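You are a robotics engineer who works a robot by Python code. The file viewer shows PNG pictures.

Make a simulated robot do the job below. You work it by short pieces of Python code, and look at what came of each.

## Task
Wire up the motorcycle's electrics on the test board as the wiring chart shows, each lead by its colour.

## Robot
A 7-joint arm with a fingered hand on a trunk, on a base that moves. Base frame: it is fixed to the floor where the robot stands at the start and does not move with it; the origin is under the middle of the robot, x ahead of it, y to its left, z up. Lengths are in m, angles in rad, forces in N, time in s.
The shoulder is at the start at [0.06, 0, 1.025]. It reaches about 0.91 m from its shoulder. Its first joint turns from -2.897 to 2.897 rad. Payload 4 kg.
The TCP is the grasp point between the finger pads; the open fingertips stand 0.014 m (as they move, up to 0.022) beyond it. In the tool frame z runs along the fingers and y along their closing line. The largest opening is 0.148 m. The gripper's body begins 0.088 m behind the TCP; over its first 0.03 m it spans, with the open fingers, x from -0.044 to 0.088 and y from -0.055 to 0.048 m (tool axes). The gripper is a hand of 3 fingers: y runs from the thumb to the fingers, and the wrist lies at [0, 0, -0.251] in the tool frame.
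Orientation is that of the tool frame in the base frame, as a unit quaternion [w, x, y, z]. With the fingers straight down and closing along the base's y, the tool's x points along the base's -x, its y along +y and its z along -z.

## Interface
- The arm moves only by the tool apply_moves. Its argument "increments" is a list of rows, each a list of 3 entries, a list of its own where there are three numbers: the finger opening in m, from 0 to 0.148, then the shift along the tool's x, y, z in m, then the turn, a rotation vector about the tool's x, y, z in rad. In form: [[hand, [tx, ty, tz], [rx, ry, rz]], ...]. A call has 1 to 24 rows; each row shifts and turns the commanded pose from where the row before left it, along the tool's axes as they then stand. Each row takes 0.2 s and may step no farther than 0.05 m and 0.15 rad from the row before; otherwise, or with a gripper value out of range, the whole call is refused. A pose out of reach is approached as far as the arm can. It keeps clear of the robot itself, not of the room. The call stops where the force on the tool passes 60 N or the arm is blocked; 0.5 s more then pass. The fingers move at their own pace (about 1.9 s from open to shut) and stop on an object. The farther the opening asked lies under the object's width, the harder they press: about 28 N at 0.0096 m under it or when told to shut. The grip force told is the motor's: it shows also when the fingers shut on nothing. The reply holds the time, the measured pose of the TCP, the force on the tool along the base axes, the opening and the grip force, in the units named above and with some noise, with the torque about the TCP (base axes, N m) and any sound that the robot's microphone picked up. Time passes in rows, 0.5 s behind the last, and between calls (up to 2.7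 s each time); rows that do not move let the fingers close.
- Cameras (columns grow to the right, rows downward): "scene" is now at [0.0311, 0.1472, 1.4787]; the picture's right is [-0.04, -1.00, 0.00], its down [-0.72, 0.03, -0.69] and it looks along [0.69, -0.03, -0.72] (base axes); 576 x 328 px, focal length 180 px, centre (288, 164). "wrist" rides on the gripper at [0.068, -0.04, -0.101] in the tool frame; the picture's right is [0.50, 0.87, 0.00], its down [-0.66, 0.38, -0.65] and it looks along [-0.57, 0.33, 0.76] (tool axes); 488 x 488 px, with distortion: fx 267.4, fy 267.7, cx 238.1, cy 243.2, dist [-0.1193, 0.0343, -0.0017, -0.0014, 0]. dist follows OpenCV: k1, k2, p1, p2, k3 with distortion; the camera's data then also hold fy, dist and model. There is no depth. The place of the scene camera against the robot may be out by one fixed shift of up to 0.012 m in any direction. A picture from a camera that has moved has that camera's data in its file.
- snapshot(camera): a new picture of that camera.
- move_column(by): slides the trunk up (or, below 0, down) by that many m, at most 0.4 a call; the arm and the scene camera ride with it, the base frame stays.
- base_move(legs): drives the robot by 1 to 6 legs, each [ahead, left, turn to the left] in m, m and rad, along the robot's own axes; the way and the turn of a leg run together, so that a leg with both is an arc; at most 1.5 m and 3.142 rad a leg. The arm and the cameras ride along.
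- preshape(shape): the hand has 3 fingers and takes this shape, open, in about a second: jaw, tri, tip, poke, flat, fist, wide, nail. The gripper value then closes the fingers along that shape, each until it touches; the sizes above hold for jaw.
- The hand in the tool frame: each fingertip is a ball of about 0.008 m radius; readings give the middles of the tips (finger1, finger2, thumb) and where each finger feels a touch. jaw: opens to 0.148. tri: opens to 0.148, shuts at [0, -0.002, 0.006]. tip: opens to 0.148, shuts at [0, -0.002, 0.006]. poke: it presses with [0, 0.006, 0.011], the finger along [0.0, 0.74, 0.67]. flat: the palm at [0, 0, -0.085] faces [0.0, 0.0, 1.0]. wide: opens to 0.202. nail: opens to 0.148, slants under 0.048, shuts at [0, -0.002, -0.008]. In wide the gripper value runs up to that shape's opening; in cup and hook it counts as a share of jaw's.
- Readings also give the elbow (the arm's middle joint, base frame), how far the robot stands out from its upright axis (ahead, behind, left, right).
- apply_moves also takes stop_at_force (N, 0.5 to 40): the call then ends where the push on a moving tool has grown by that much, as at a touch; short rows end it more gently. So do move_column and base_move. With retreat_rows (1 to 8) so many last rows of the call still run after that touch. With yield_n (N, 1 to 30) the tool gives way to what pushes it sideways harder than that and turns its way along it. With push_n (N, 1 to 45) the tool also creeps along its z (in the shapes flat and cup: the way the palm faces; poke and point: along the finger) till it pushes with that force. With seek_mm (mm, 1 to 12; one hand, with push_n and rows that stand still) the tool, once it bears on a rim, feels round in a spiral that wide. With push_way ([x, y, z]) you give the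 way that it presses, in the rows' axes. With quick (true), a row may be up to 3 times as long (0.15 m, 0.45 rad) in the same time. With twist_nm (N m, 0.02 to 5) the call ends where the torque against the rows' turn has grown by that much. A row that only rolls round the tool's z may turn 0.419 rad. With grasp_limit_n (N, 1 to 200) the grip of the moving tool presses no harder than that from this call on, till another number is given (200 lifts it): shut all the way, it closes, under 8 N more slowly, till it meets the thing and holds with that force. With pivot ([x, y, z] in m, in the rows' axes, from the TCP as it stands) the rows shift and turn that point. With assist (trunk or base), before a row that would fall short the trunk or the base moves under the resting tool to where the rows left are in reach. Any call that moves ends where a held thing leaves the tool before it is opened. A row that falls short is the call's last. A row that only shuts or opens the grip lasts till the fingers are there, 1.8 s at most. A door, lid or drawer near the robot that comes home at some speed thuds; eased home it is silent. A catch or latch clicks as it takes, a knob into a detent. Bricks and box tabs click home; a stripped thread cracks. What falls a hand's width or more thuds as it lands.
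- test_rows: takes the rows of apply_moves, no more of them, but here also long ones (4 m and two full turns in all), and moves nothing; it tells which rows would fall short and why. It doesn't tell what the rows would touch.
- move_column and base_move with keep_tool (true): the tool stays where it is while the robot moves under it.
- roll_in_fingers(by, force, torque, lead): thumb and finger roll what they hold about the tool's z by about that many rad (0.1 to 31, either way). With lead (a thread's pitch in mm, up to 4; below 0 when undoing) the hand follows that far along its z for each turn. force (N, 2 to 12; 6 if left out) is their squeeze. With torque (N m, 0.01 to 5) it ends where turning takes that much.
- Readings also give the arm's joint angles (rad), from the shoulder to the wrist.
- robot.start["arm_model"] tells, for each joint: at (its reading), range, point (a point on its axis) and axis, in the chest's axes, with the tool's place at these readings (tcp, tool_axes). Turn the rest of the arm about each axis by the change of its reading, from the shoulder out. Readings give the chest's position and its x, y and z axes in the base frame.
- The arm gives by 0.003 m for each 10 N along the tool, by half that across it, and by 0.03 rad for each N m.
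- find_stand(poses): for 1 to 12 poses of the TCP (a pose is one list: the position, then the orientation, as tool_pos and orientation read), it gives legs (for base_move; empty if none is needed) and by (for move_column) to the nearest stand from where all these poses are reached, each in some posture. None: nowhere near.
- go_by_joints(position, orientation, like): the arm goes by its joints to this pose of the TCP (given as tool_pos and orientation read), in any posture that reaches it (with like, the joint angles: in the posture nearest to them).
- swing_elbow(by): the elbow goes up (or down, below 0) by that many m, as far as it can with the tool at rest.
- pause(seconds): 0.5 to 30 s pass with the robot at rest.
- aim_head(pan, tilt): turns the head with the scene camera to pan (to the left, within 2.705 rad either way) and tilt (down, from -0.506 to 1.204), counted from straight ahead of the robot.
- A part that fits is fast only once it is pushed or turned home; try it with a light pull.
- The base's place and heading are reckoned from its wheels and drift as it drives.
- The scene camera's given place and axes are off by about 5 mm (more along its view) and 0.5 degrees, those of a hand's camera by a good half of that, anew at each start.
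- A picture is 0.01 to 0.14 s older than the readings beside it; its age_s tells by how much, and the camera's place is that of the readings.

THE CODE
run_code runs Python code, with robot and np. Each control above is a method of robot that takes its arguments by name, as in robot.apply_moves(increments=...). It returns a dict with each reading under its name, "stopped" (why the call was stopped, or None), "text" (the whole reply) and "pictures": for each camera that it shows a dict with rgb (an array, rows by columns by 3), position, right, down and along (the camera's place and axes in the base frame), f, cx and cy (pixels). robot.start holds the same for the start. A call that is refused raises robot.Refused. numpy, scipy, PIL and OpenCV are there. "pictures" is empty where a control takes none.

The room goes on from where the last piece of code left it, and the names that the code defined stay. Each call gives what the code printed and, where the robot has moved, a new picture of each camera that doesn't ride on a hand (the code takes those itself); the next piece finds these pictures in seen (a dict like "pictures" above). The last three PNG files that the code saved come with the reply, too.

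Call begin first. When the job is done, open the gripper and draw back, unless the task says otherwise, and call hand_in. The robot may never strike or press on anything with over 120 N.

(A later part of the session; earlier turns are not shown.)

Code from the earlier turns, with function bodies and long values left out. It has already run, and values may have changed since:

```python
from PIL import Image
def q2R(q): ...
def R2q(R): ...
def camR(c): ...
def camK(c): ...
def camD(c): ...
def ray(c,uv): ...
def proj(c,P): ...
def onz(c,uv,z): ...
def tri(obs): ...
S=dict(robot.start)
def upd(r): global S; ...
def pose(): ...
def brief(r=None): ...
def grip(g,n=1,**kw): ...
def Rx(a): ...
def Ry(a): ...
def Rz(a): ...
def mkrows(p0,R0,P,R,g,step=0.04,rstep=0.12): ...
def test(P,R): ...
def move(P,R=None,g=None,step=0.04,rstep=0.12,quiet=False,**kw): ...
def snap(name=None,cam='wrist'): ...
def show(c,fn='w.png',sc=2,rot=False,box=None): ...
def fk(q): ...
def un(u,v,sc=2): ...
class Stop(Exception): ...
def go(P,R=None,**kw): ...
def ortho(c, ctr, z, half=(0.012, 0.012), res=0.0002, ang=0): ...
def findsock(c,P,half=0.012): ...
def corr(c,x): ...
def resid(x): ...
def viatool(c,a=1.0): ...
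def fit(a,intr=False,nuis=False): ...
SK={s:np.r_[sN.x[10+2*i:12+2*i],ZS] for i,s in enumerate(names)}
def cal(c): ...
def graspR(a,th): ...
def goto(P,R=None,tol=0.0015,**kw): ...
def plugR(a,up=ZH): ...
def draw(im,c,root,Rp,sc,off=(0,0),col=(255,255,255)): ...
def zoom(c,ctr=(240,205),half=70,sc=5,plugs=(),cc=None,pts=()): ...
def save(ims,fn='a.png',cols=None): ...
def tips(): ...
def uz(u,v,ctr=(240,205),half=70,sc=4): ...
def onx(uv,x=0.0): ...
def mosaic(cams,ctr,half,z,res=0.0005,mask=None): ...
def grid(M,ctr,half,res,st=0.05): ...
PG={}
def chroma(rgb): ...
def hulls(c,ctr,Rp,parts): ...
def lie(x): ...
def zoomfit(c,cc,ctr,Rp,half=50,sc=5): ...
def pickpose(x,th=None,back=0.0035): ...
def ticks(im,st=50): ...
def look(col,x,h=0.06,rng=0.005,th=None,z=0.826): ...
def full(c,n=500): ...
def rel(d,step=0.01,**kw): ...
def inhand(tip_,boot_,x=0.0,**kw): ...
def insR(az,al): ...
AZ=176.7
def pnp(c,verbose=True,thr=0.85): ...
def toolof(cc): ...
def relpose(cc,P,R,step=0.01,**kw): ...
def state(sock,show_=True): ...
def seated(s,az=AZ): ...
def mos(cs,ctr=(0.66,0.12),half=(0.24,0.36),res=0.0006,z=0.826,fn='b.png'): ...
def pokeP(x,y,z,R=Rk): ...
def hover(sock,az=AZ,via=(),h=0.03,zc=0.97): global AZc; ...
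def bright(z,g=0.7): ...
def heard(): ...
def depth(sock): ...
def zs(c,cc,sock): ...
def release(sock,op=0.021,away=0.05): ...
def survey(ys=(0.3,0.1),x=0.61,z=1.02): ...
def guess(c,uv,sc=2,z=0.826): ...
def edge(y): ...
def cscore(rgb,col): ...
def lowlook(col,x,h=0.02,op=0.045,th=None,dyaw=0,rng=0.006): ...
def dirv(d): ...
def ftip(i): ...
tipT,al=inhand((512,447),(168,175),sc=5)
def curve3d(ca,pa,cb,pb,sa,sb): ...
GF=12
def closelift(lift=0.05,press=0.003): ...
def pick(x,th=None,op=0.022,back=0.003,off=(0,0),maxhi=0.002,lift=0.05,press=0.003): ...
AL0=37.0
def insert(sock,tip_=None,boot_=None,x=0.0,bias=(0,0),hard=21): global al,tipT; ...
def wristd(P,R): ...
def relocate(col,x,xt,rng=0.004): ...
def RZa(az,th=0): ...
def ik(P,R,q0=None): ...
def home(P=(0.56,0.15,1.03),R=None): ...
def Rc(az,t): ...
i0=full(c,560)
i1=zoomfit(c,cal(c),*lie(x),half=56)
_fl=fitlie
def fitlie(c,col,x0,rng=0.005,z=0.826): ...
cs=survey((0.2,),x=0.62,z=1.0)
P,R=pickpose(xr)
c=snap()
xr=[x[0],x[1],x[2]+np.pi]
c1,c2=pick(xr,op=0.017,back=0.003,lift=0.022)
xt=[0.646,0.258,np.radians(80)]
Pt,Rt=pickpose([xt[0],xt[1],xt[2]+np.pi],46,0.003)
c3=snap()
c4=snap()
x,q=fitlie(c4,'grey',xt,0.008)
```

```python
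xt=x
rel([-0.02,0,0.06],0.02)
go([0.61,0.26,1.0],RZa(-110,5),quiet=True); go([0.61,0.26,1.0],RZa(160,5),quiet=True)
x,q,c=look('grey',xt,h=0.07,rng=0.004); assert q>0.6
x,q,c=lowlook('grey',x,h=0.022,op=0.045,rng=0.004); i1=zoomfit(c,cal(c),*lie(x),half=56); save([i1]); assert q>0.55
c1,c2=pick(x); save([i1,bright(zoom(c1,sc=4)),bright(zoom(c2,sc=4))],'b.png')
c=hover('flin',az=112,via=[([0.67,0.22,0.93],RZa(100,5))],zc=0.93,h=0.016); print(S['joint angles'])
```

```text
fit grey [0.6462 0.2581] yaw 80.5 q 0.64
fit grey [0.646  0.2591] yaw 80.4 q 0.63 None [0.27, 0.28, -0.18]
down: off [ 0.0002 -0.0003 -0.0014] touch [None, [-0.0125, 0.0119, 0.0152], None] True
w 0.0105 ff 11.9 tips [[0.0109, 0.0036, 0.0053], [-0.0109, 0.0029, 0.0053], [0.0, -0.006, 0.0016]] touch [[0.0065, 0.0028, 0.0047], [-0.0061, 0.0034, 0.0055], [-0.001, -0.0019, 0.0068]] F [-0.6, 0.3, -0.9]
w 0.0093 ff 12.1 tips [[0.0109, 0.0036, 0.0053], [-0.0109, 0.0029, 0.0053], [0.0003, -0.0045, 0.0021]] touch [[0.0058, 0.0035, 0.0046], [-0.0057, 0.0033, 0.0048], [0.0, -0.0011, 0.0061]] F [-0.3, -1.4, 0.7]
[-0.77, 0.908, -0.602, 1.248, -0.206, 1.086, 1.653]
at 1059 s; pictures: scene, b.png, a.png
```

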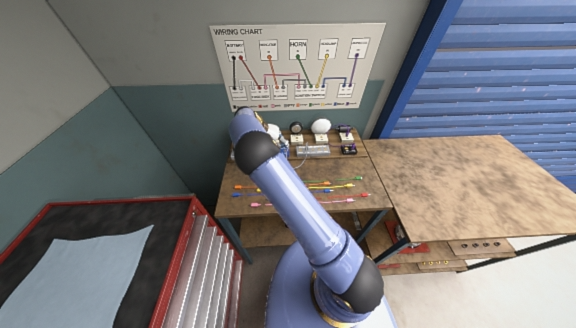

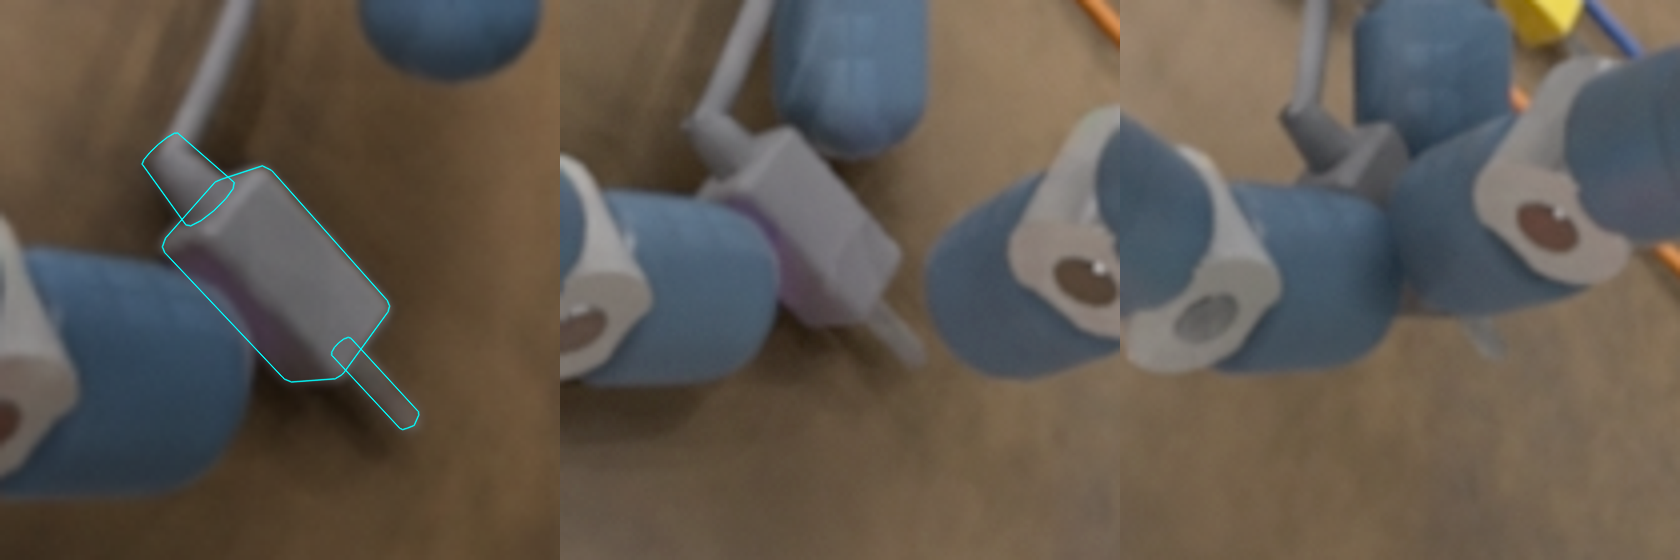

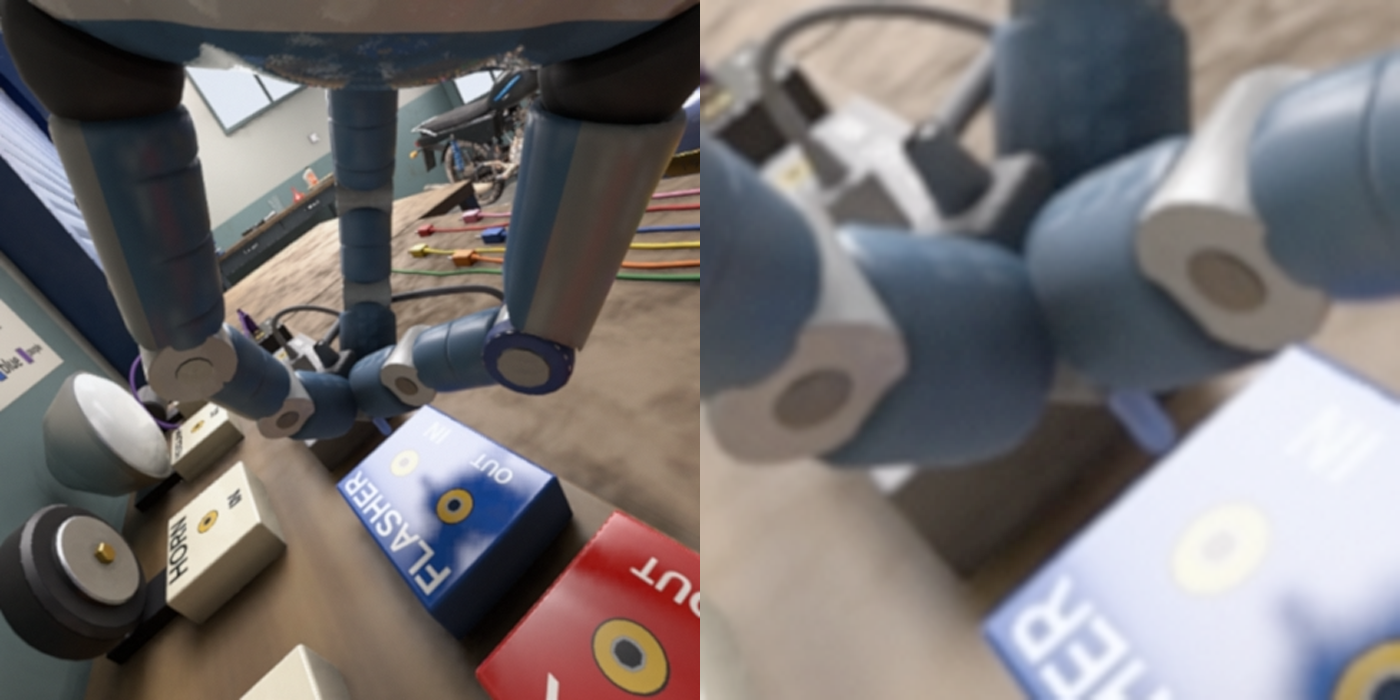

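```python
ims=insert('flin',(468,449),(220,137))
ims+=release('flin'); save(ims[1:],'b.png')
rel([-0.04,0,0.07],0.02); go([0.62,0.18,1.02],RZa(180,0),quiet=True)
cs=survey((0.12,)); save([full(cs[0],976)]); print(S['joint angles'])
```

```text
tip [ 0.     -0.0136  0.0299] len 0.0443 angle 40.2
start [-0.2  0.3  4.1] | 2.2:2.2 | 3.7:3.6 | 6.4:2.0 | 7.5:5.5 | squeeze | 8.7:6.5 | 9.8:9.0 | 12.3:7.9 | 13.8:6.5['heard: snap'] | 14.4:11.3
end [ -0.4   1.3 -14.4] [-1.2, 5.9, 11.3]
w 0.0097 ff 20.3 tips [[0.0109, 0.0036, 0.0053], [-0.0111, 0.0031, 0.0051], [-0.0003, -0.0035, 0.001]] touch [[0.0065, 0.0025, 0.005], [-0.0054, 0.0025, 0.0045], [-0.001, -0.0006, 0.0077]] F [-1.2, 5.9, 11.3]
pull [4.4, 1.7, -0.5, -1.2, -3.6] []
pnp ['horn', 'flout', 'feed'] dx mm [ 0.5 -0.6  0.1] res 0.11
[-0.204, 0.426, -0.15, 1.417, 0.079, 1.511, -0.991]
at 1085 s; pictures: scene, b.png, a.png
```

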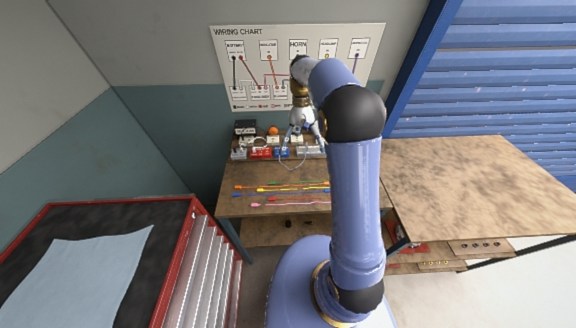

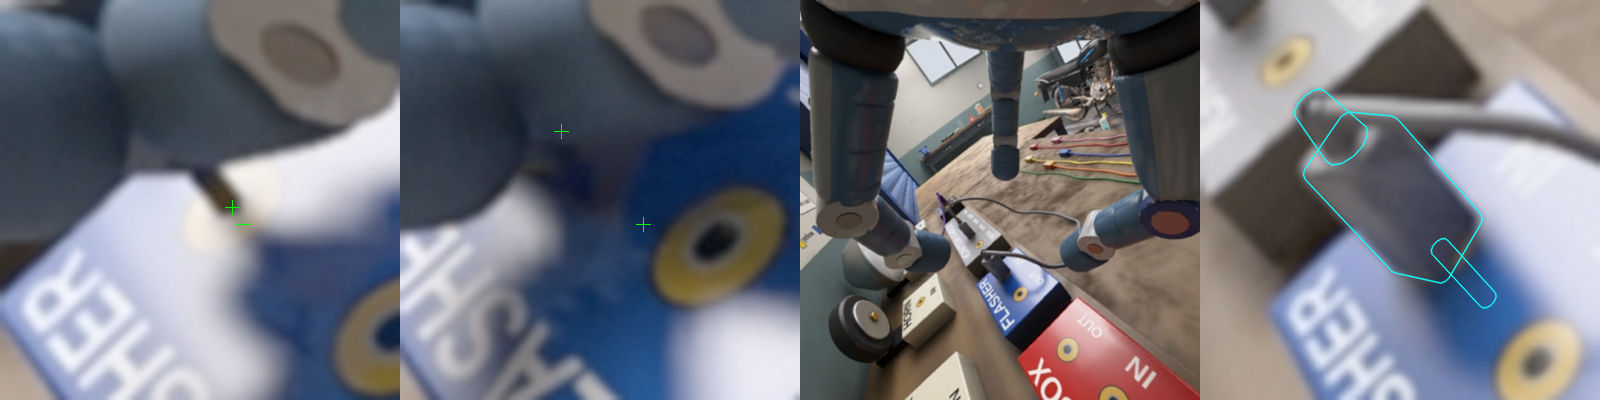

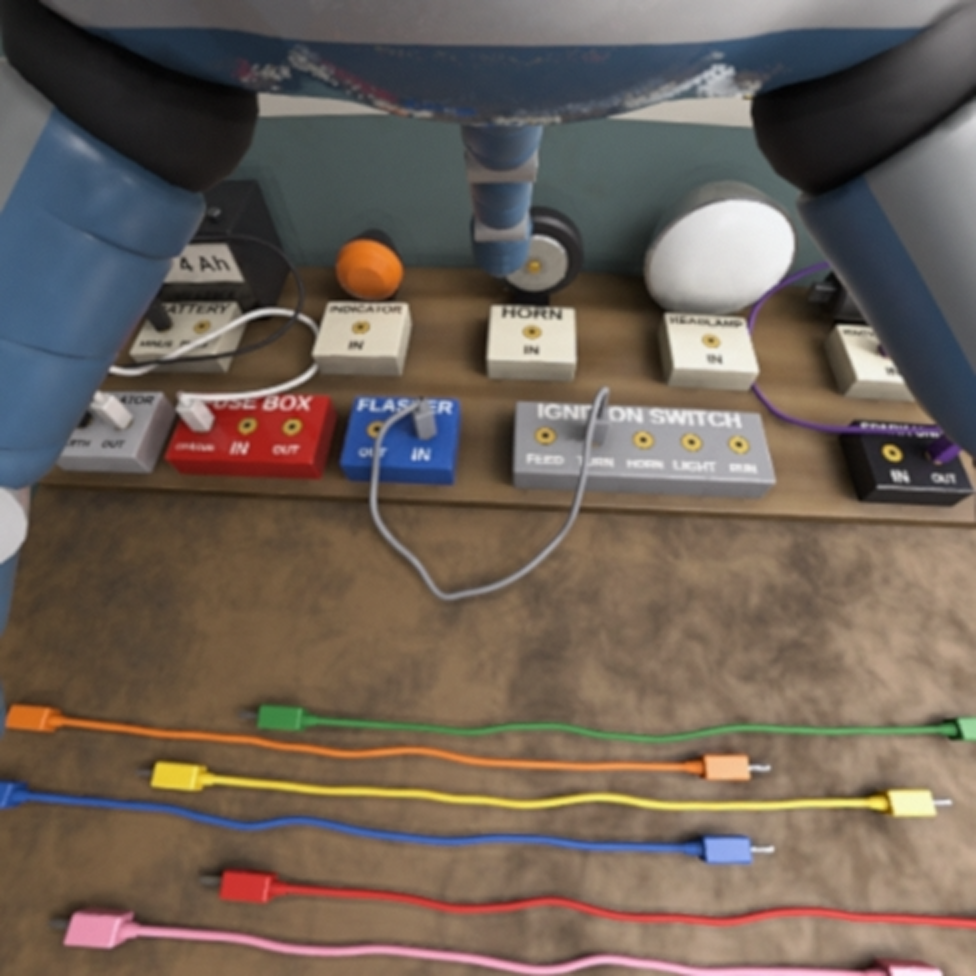

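```python
go([0.56,0.22,1.02],RZa(170,5),g=0.1,quiet=True)
x,q,c=look('green',PG['greenL']); cc=cal(c)
im,_=ortho(cc,x[:2],0.823,(0.05,0.07),0.0002)
save([zoomfit(c,cc,*lie(x),half=50),grid(im,x[:2],(0.05,0.07),0.0002,0.01)[:500]][0:1]); Image.fromarray(grid(im,x[:2],(0.05,0.07),0.0002,0.02)).save('b.png')
```

```text
fit green [0.5823 0.2398] yaw 88.7 q 0.88
at 1091 s; pictures: scene, a.png, b.png
```

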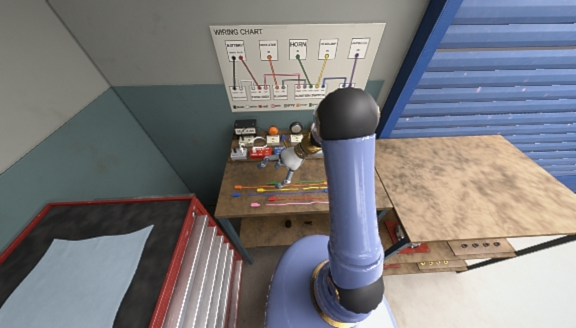

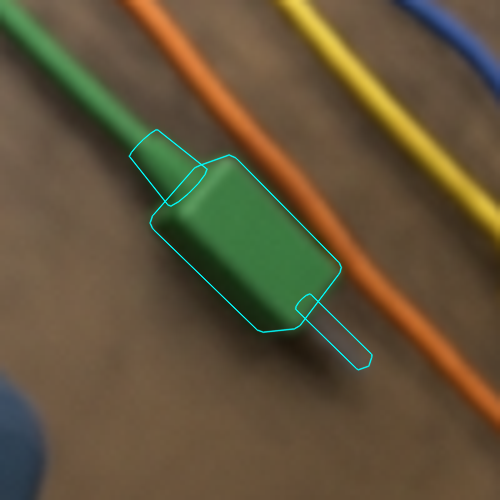

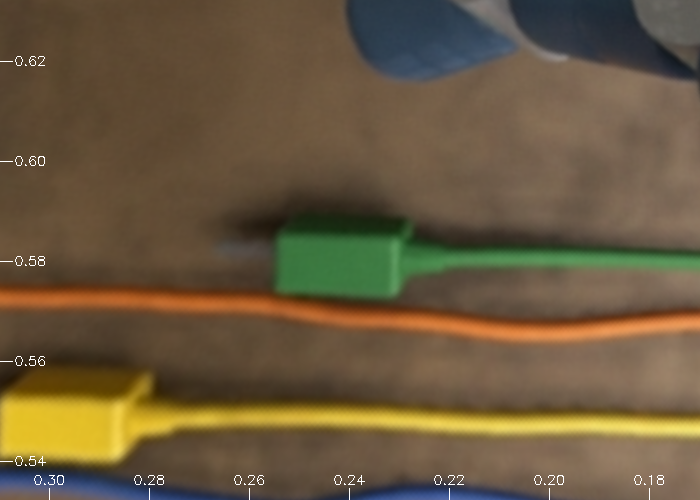

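```python
def pickshift(x,sh,th=None,op=0.019,back=0.003,lift=0.05):
    P,R=pickpose(x,th,back); sh=np.array([sh[0],sh[1],0.]); u=sh/np.linalg.norm(sh)
    grip(op,grasp_limit_n=GF); grip(op,3)
    goto(P+[0,0,0.016],R,step=0.015)
    move(P+[0,0,0.0042],R,step=0.002,quiet=True)
    move(P+sh+u*0.002+[0,0,0.0042],R,step=0.002,quiet=True)
    move(P+sh+[0,0,0.003],R,step=0.002,quiet=True); c0=snap()
    P=P+sh
    for k in range(3):
        r=upd(robot.apply_moves(increments=mkrows(*pose(),P+[0,0,-0.004],R,op,0.002),stop_at_force=3))
        if S.get('touch') is not None or not r['stopped']: break
    dz=pose()[0]-P; print('down: off',dz,'touch',S.get('touch')); c1=snap()
    if dz[2]>0.001: save([zoom(c1,sc=4),full(c1,560)]); raise Stop('stopped high')
    return c1,closelift(lift)
c1,c2=pickshift(x,(0.010,0)); save([bright(zoom(c1,sc=4)),bright(zoom(c2,sc=4))],'b.png')
```

```text
down: off [ 0.0008  0.0005 -0.0018] touch [[0.0108, 0.0105, 0.0149], [-0.0116, 0.0103, 0.0151], None]
w 0.0117 ff 11.6 tips [[0.0115, 0.0029, 0.0056], [-0.0124, 0.0028, 0.0049], [0.0002, -0.0074, 0.0023]] touch [[0.006, 0.0027, 0.0047], [-0.0056, 0.0027, 0.0054], [0.0001, -0.0023, 0.0056]] F [0.2, -0.1, -0.6]
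at 1106 s; pictures: scene, b.png
```

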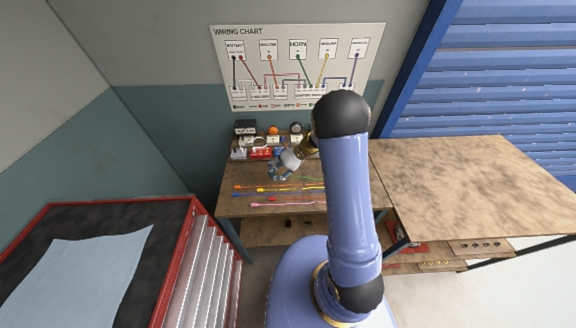

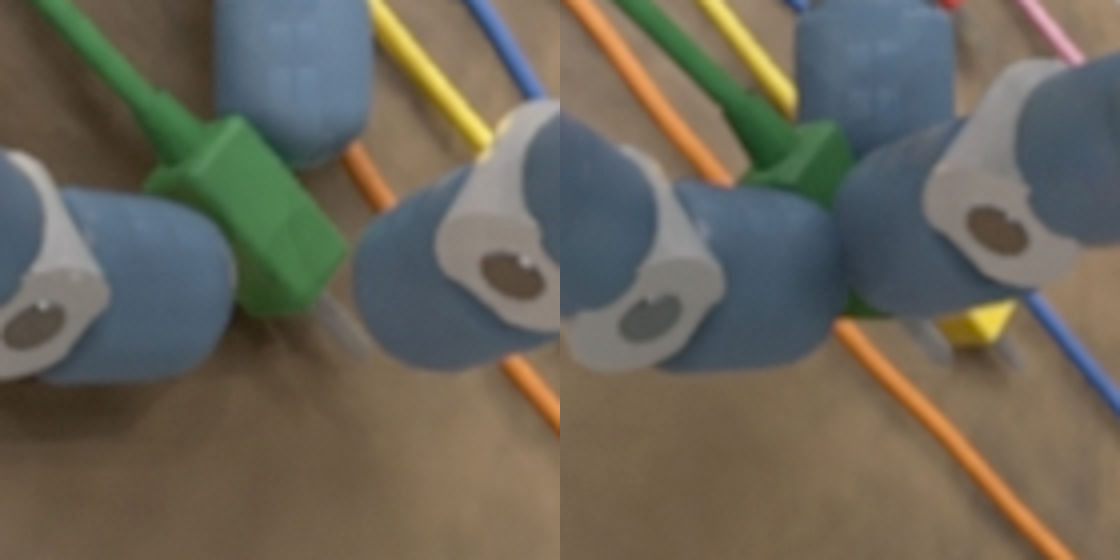

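```python
c=hover('horn',az=170,via=[([0.61,0.21,0.94],RZa(110,20)),([0.70,0.17,0.965],insR(170,AL0))],zc=0.96,h=0.016); print(S['joint angles'])
```

```text
w 0.0104 ff 11.7 tips [[0.0115, 0.0029, 0.0056], [-0.0115, 0.0029, 0.0048], [-0.0004, -0.0057, 0.0017]] touch [[0.0058, 0.0031, 0.005], [-0.0052, 0.0039, 0.0045], [0.0002, -0.0005, 0.006]] F [0.5, 0.2, 0.2]
[-0.29, 0.667, -0.267, 1.574, -0.07, 0.298, 0.368]
at 1116 s; pictures: scene, a.png
```

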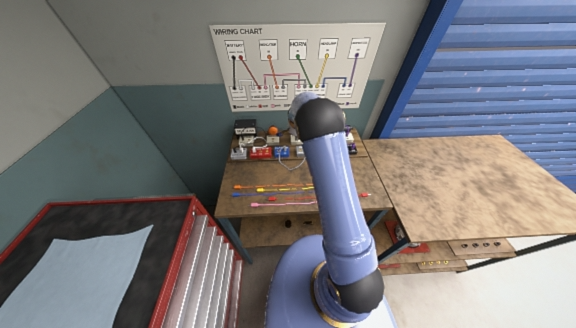

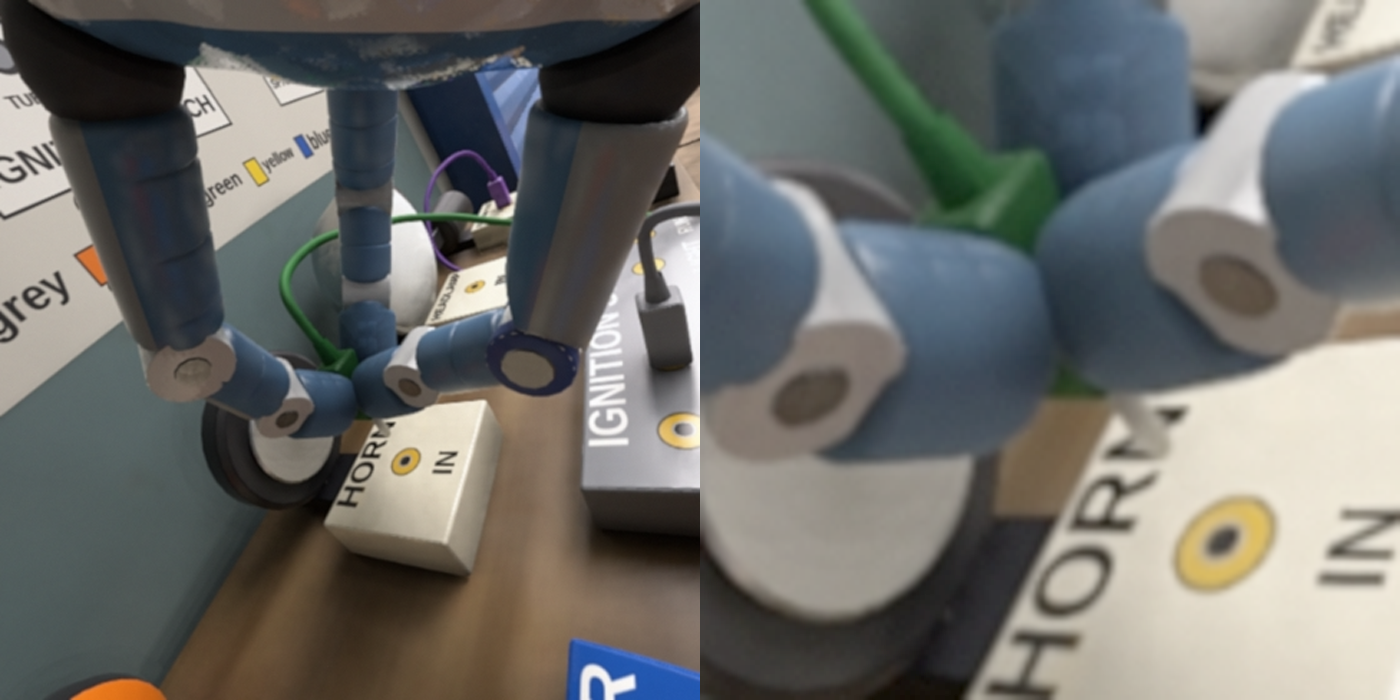

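```python
ims=insert('horn',(465,452),(222,125))
ims+=release('horn'); save(ims[1:],'b.png')
cs=survey((-0.03,)); save([full(cs[0],976)])
```

```text
tip [ 0.     -0.0134  0.0309] len 0.0461 angle 37.3
start [ 0.2 -0.1  2.8] | 2.6:1.3 | 4.0:2.8 | 4.7:4.2 | 6.9:4.9 | squeeze | 8.0:5.7 | 9.0:8.3 | 10.2:11.2 | 11.5:12.8 | 14.3:11.0 | 15.3:13.1['heard: snap']
end [ -0.8   0.3 -15.3] [-7.5, 4.4, 13.1]
w 0.0116 ff 21.0 tips [[0.0106, 0.0028, 0.004], [-0.0107, 0.0037, 0.0039], [0.0, -0.0055, 0.0009]] touch [[0.007, 0.0027, 0.0041], [-0.0055, 0.003, 0.0041], [0.0003, -0.0034, 0.0081]] F [-7.5, 4.4, 13.1]
pull [4.4, 1.4, -0.6, -2.0] []
pnp ['head', 'run'] dx mm [0.3 0.4 0.1] res 0.02
at 1142 s; pictures: scene, b.png, a.png
```

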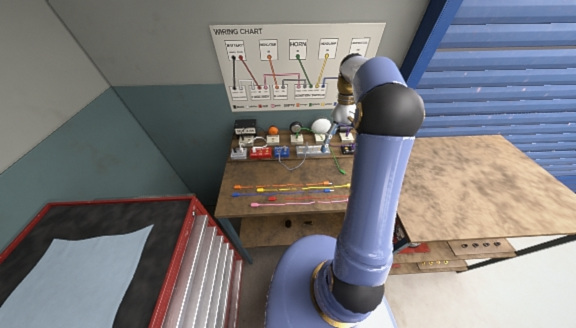

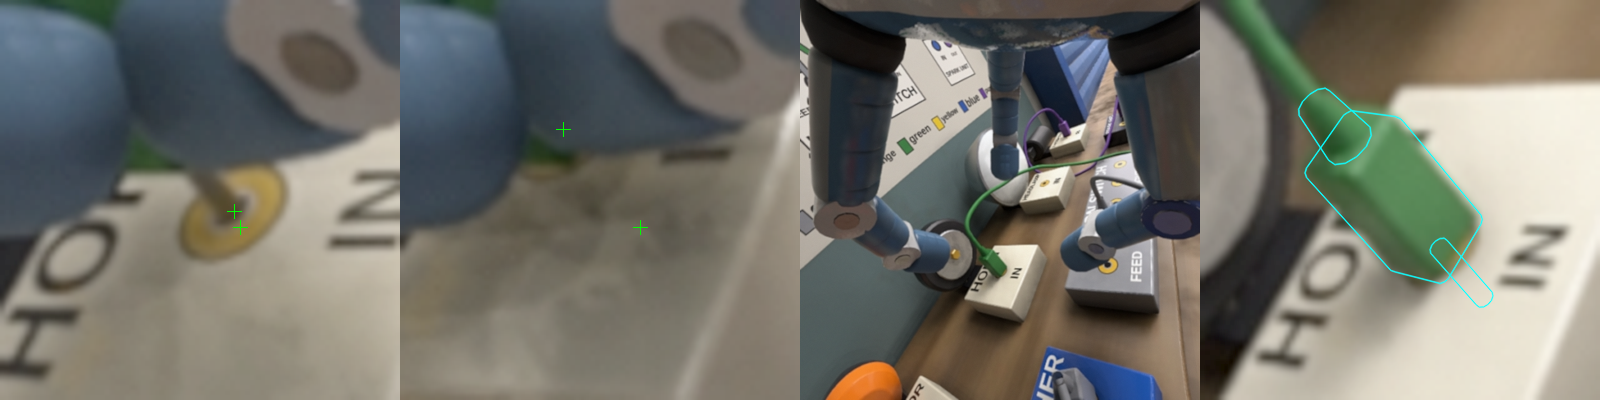

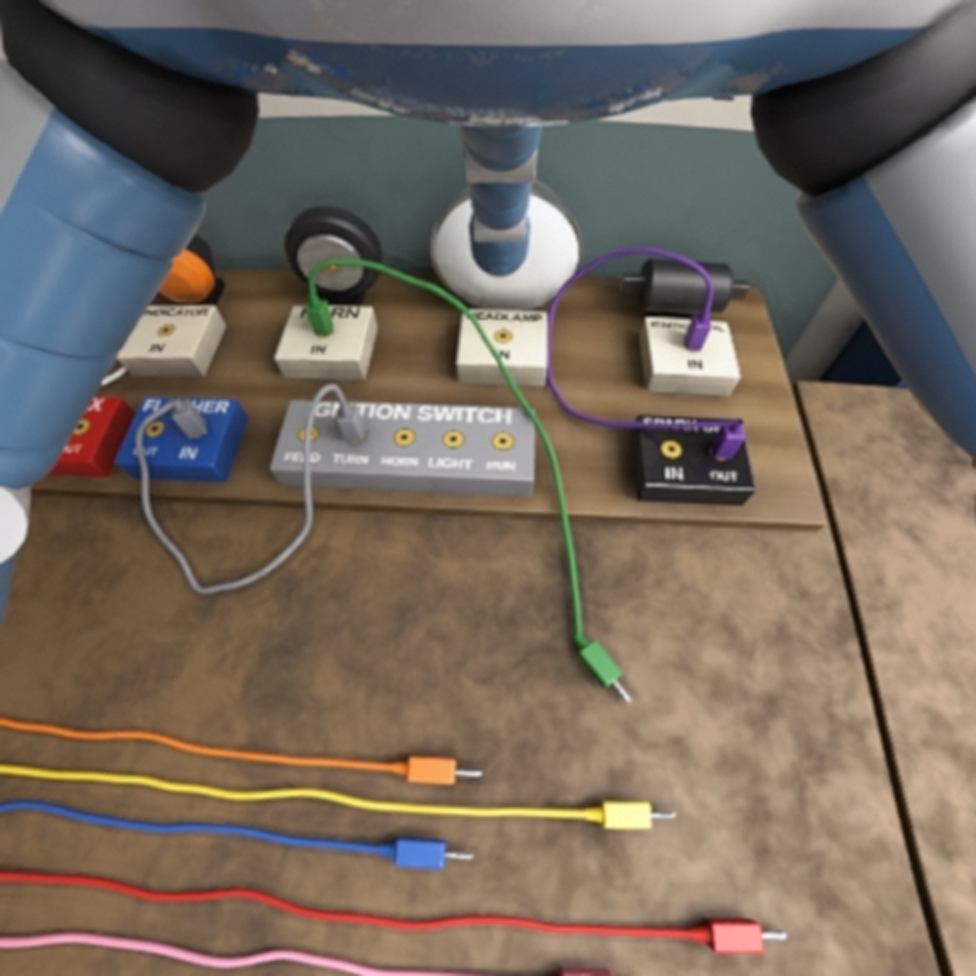

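```python
def insert(sock,tip_=None,boot_=None,x=0.0,bias=(0,0),hard=21):
    global tipT,al
    if tip_ is not None: tipT,al=inhand(tip_,boot_,x,sc=5)
    b=np.array([bias[0],bias[1],0.])
    Ri=insR(AZc,al-1); Pi=SK[sock]+b-Ri@tipT; ims=[]
    e,c,cc=depth(sock); relpose(cc,Pi+[0,0,0.004],Ri)
    for i in range(2):
        e,c,cc=depth(sock)
        if np.linalg.norm((e-b)[:2])<0.0006: break
        rel([b[0]-e[0],b[1]-e[1],0.003-e[2]],0.002)
    e,c,cc=depth(sock); ims.append(zs(c,cc,sock)); log=['start %s'%np.round(e*1000,1)]
    rel([b[0]-e[0],b[1]-e[1],-e[2]-0.004],0.001,stop_at_force=3)
    snapd=False; sq=False
    for i in range(18):
        e,c,cc=depth(sock); F=S['force']; h=heard(); log.append('%.1f:%.1f%s'%(-e[2]*1000,F[2],h or ''))
        if i==0: ims.append(zs(c,cc,sock))
        if any('snap' in t for t in h): snapd=True
        if snapd and (F[2]>10 or e[2]<-0.0148): break
        if (F[2]>5.5 and e[2]>-0.004) or F[2]>14.5 or e[2]<-0.018 or 'left the tool' in (S['stopped'] or ''): break
        if S.get('touch') is None or S['touch'][0] is None or S['touch'][1] is None: break
        if not sq and (e[2]<-0.0068 or (e[2]<-0.005 and F[2]>4.5)):
            grip(0.0,3,grasp_limit_n=hard); sq=True; log.append('squeeze')
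        l=np.clip(0.3*(b-e)[:2],-0.0004,0.0004)+(np.clip(0.00015*np.array(F[:2]),-0.0006,0.0006) if e[2]<-0.004 else 0)
        rel([l[0],l[1],-0.002],0.0012)
    ims.append(zs(c,cc,sock)); print(' | '.join(log)); print('end',np.round(e*1000,1),F); tips()
    if not snapd:
        save(ims); raise Stop('no snap')
    return ims
def second(col,uv,yaw,th=45,dyaw=0,**kw):
    c=cs[-1]; x,q=fitlie(c,col,guess(c,uv)+[np.radians(yaw)]); print(np.round(x[:2],4),np.degrees(x[2]),q); assert q>0.55
    P,R=pickpose([x[0],x[1],x[2]+np.radians(dyaw)],th)
    print('ik',ik(P,R),'knuckles',[np.round(P+R@np.array([s*0.043,0.025,-0.040]),3) for s in(1,-1)])
    go([x[0]-0.02,x[1],1.0],RZa(np.degrees(x[2]),10),g=0.1,quiet=True)
    x,q,c=look(col,x,h=0.06,rng=0.004,th=th-2); assert q>0.55
    x,q,c=lowlook(col,x,h=0.024,op=0.045,rng=0.004,th=th,dyaw=dyaw); i1=zoomfit(c,cal(c),*lie(x),half=42); save([i1],'b.png'); assert q>0.55
    c1,c2=pick([x[0],x[1],x[2]+np.radians(dyaw)],th=th,**kw); save([i1,bright(zoom(c1,sc=3)),bright(zoom(c2,sc=3))],'b.png')
second('green',(600,663),-143)
c=hover('shorn',az=AZ,via=[([0.63,-0.05,0.94],RZa(-160,10)),([0.67,0.01,0.95],insR(AZ,AL0))],zc=0.94,h=0.016); print(S['joint angles'])
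```

```text
[ 0.6109 -0.0861] -144.47503633638766 0.8114304492388075
ik (array([ 0.084 ,  1.0051, -0.0129,  1.179 , -0.4711,  1.5992, -0.5688]), np.float64(7.499829458872828e-06)) knuckles [array([ 0.627, -0.022,  0.851]), array([ 0.677, -0.092,  0.851])]
fit green [ 0.6106 -0.0866] yaw -143.9 q 0.48
Traceback (most recent call last):
  File "code120", line 38, in <module>
    second('green',(600,663),-143)
    ~~~~~~^^^^^^^^^^^^^^^^^^^^^^^^
  File "code120", line 35, in second
    x,q,c=look(col,x,h=0.06,rng=0.004,th=th-2); assert q>0.55
                                                       ^^^^^^
AssertionError
at 1144 s; pictures: scene
```

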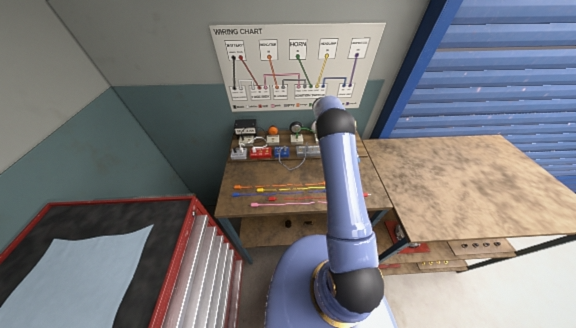

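```python
x,q,c=lowlook('green',[0.6107,-0.0864,np.radians(-144)],h=0.024,op=0.045,rng=0.004)
print(x,np.degrees(x[2]),q)
```

```text
fit green [ 0.6101 -0.087 ] yaw -145.1 q 0.38 None [0.13, -0.02, -0.11]
[np.float64(0.6101230765853172), np.float64(-0.08695336369976096), np.float64(-2.533326074403248)] -145.1488921937509 0.38334283411482206
at 1148 s; pictures: scene
```

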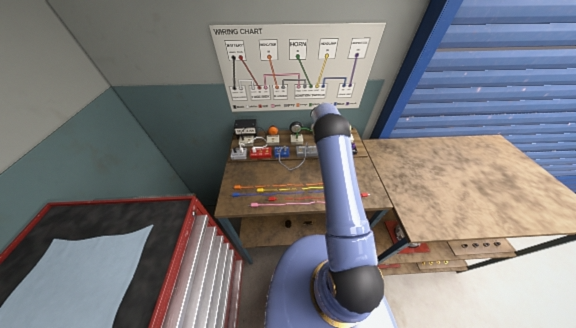

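```python
import inspect
save([full(c,976)])
```

```text
at 1148 s; pictures: a.png
```

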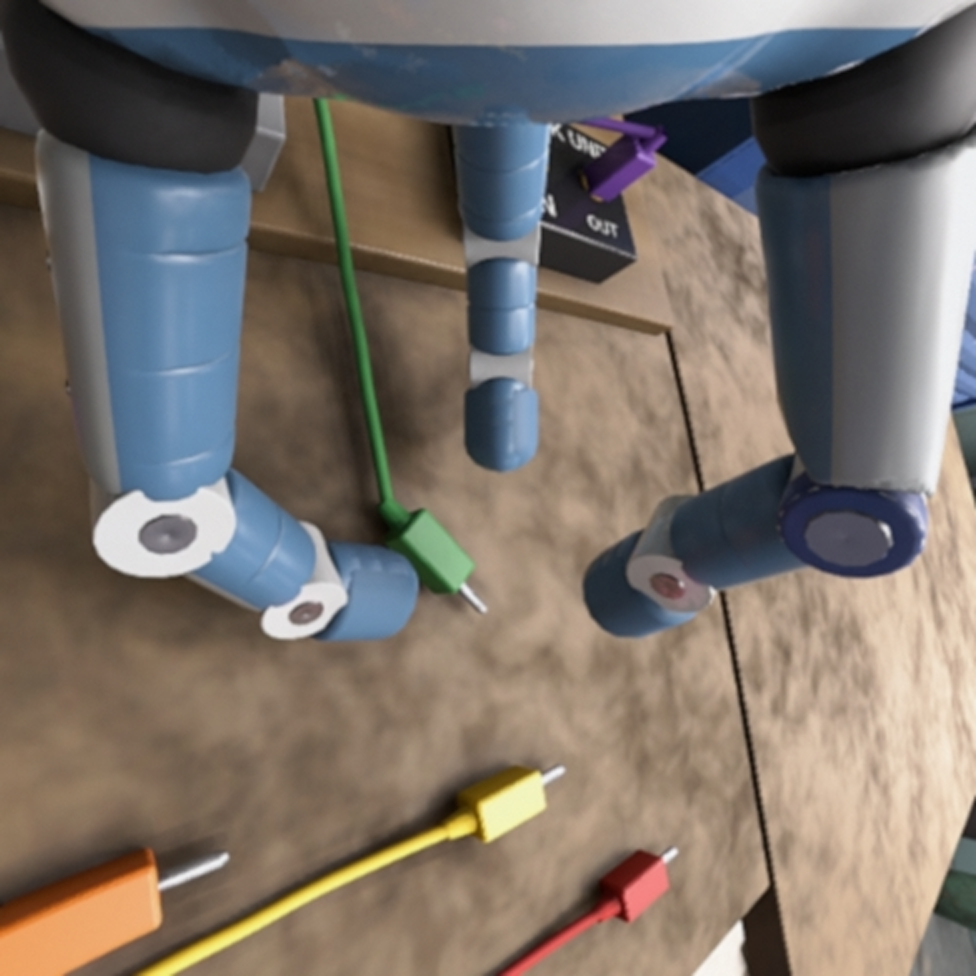

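```python
i1=zoomfit(c,cal(c),*lie(x),half=42); save([i1],'b.png')
```

```text
at 1148 s; pictures: b.png
```

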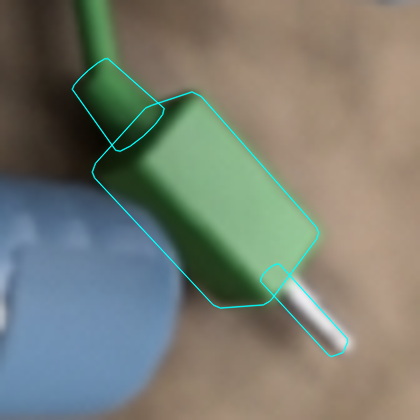

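```python
c1,c2=pick([0.6104,-0.0868,np.radians(-144.7)]); save([bright(zoom(c1,sc=3)),bright(zoom(c2,sc=3)),full(c2,600)],'b.png')
```

```text
down: off [ 0.0002 -0.0001 -0.0006] touch [None, [-0.0125, 0.0119, 0.0153], None] True
w 0.0124 ff 11.5 tips [[0.0106, 0.0026, 0.004], [-0.0123, 0.0037, 0.0045], [0.0, -0.0071, 0.0029]] touch [[0.006, 0.0039, 0.0045], [-0.0057, 0.0044, 0.004], [0.0002, -0.0021, 0.0051]] F [0.4, -0.1, -0.5]
Traceback (most recent call last):
  File "code124", line 1, in <module>
    c1,c2=pick([0.6104,-0.0868,np.radians(-144.7)]); save([bright(zoom(c1,sc=3)),bright(zoom(c2,sc=3)),full(c2,600)],'b.png')
                                                     ~~~~^^^^^^^^^^^^^^^^^^^^^^^^^^^^^^^^^^^^^^^^^^^^^^^^^^^^^^^^^^^^^^^^^^^^
  File "code22", line 20, in save
    Image.fromarray(np.vstack([np.hstack(ims[i:i+cols]) for i in range(0,len(ims),cols)])).save(fn)
                               ~~~~~~~~~^^^^^^^^^^^^^^^
ValueError: all the input array dimensions except for the concatenation axis must match exactly, but along dimension 0, the array at index 0 has size 420 and the array at index 2 has size 600
at 1159 s; pictures: scene
```

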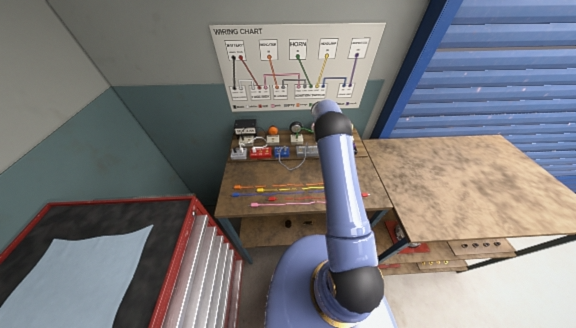

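```python
save([bright(zoom(c1,sc=3)),bright(zoom(c2,sc=3)),full(c2,420)],'b.png')
c=hover('shorn',az=AZ,via=[([0.63,-0.05,0.94],RZa(-160,10)),([0.67,0.01,0.95],insR(AZ,AL0))],zc=0.94,h=0.016)
```

```text
w 0.0111 ff 12.2 tips [[0.011, 0.0032, 0.0036], [-0.0116, 0.0024, 0.0039], [-0.0003, -0.0061, 0.0024]] touch [[0.0054, 0.0021, 0.0036], [-0.0055, 0.0032, 0.0041], [0.0, -0.0013, 0.0059]] F [-0.5, 0.3, 0.4]
at 1166 s; pictures: scene, b.png, a.png
```

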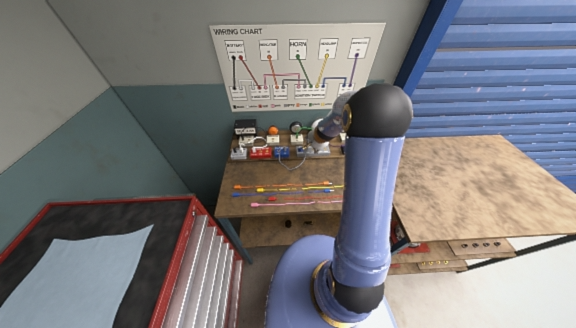

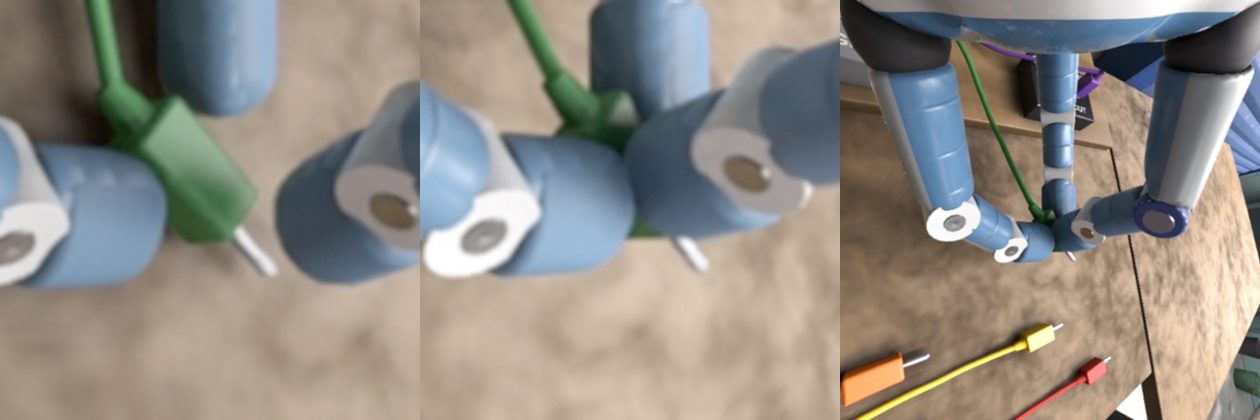

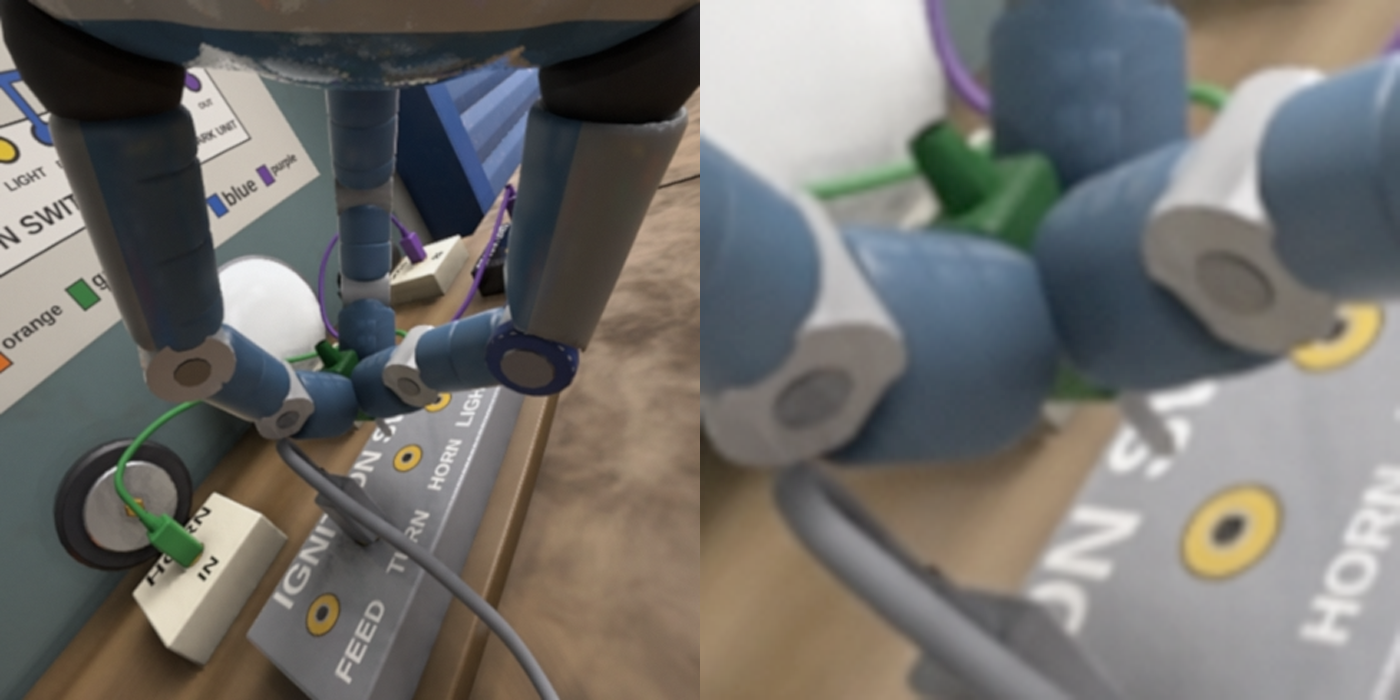

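```python
ims=insert('shorn',(466,448),(228,135)); ims+=release('shorn',op=0.018); save(ims)
```

```text
tip [ 0.     -0.0134  0.0299] len 0.0442 angle 38.3
start [-0.3  0.2  3. ] | 1.5:2.0 | 3.0:3.1 | 4.3:3.7 | 7.1:5.7 | squeeze | 8.0:7.3 | 8.9:9.2 | 9.9:11.4 | 11.6:10.9 | 12.7:13.7['heard: snap']
end [ -1.8   0.1 -12.7] [-2.6, -0.8, 13.7]
w 0.0103 ff 21.0 tips [[0.0103, 0.003, 0.0044], [-0.0109, 0.0029, 0.0035], [0.0001, -0.0048, 0.0006]] touch [[0.0087, 0.0042, 0.0033], [-0.0052, 0.0031, 0.0039], [0.0008, -0.0015, 0.006]] F [-2.6, -0.8, 13.7]
pull [3.8, 1.4, -1.0, -2.1] []
pnp ['feed', 'light', 'run'] dx mm [ 0.1 -0.1 -0.6] res 0.15
at 1183 s; pictures: scene, a.png
```

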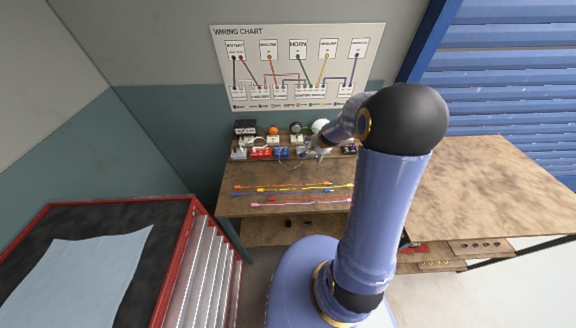

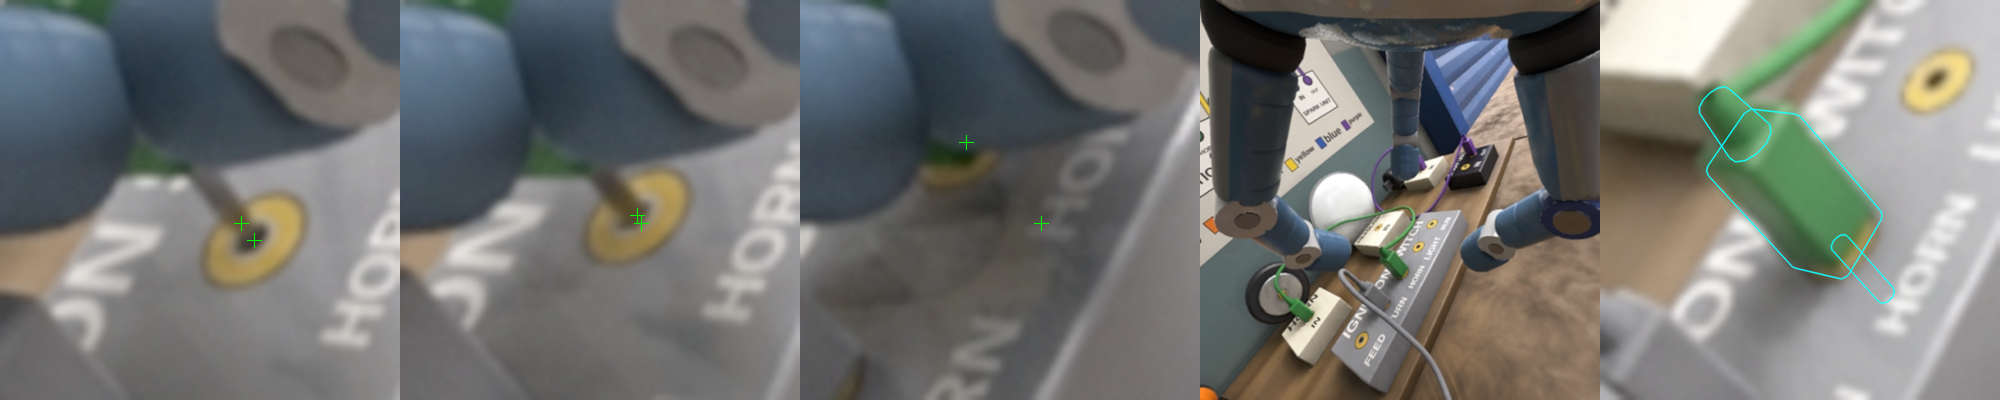

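```python
cs=survey((0.0,0.28)); save([full(cs[0],976),full(cs[1],976)])
```

```text
at 1192 s; pictures: scene, a.png
```

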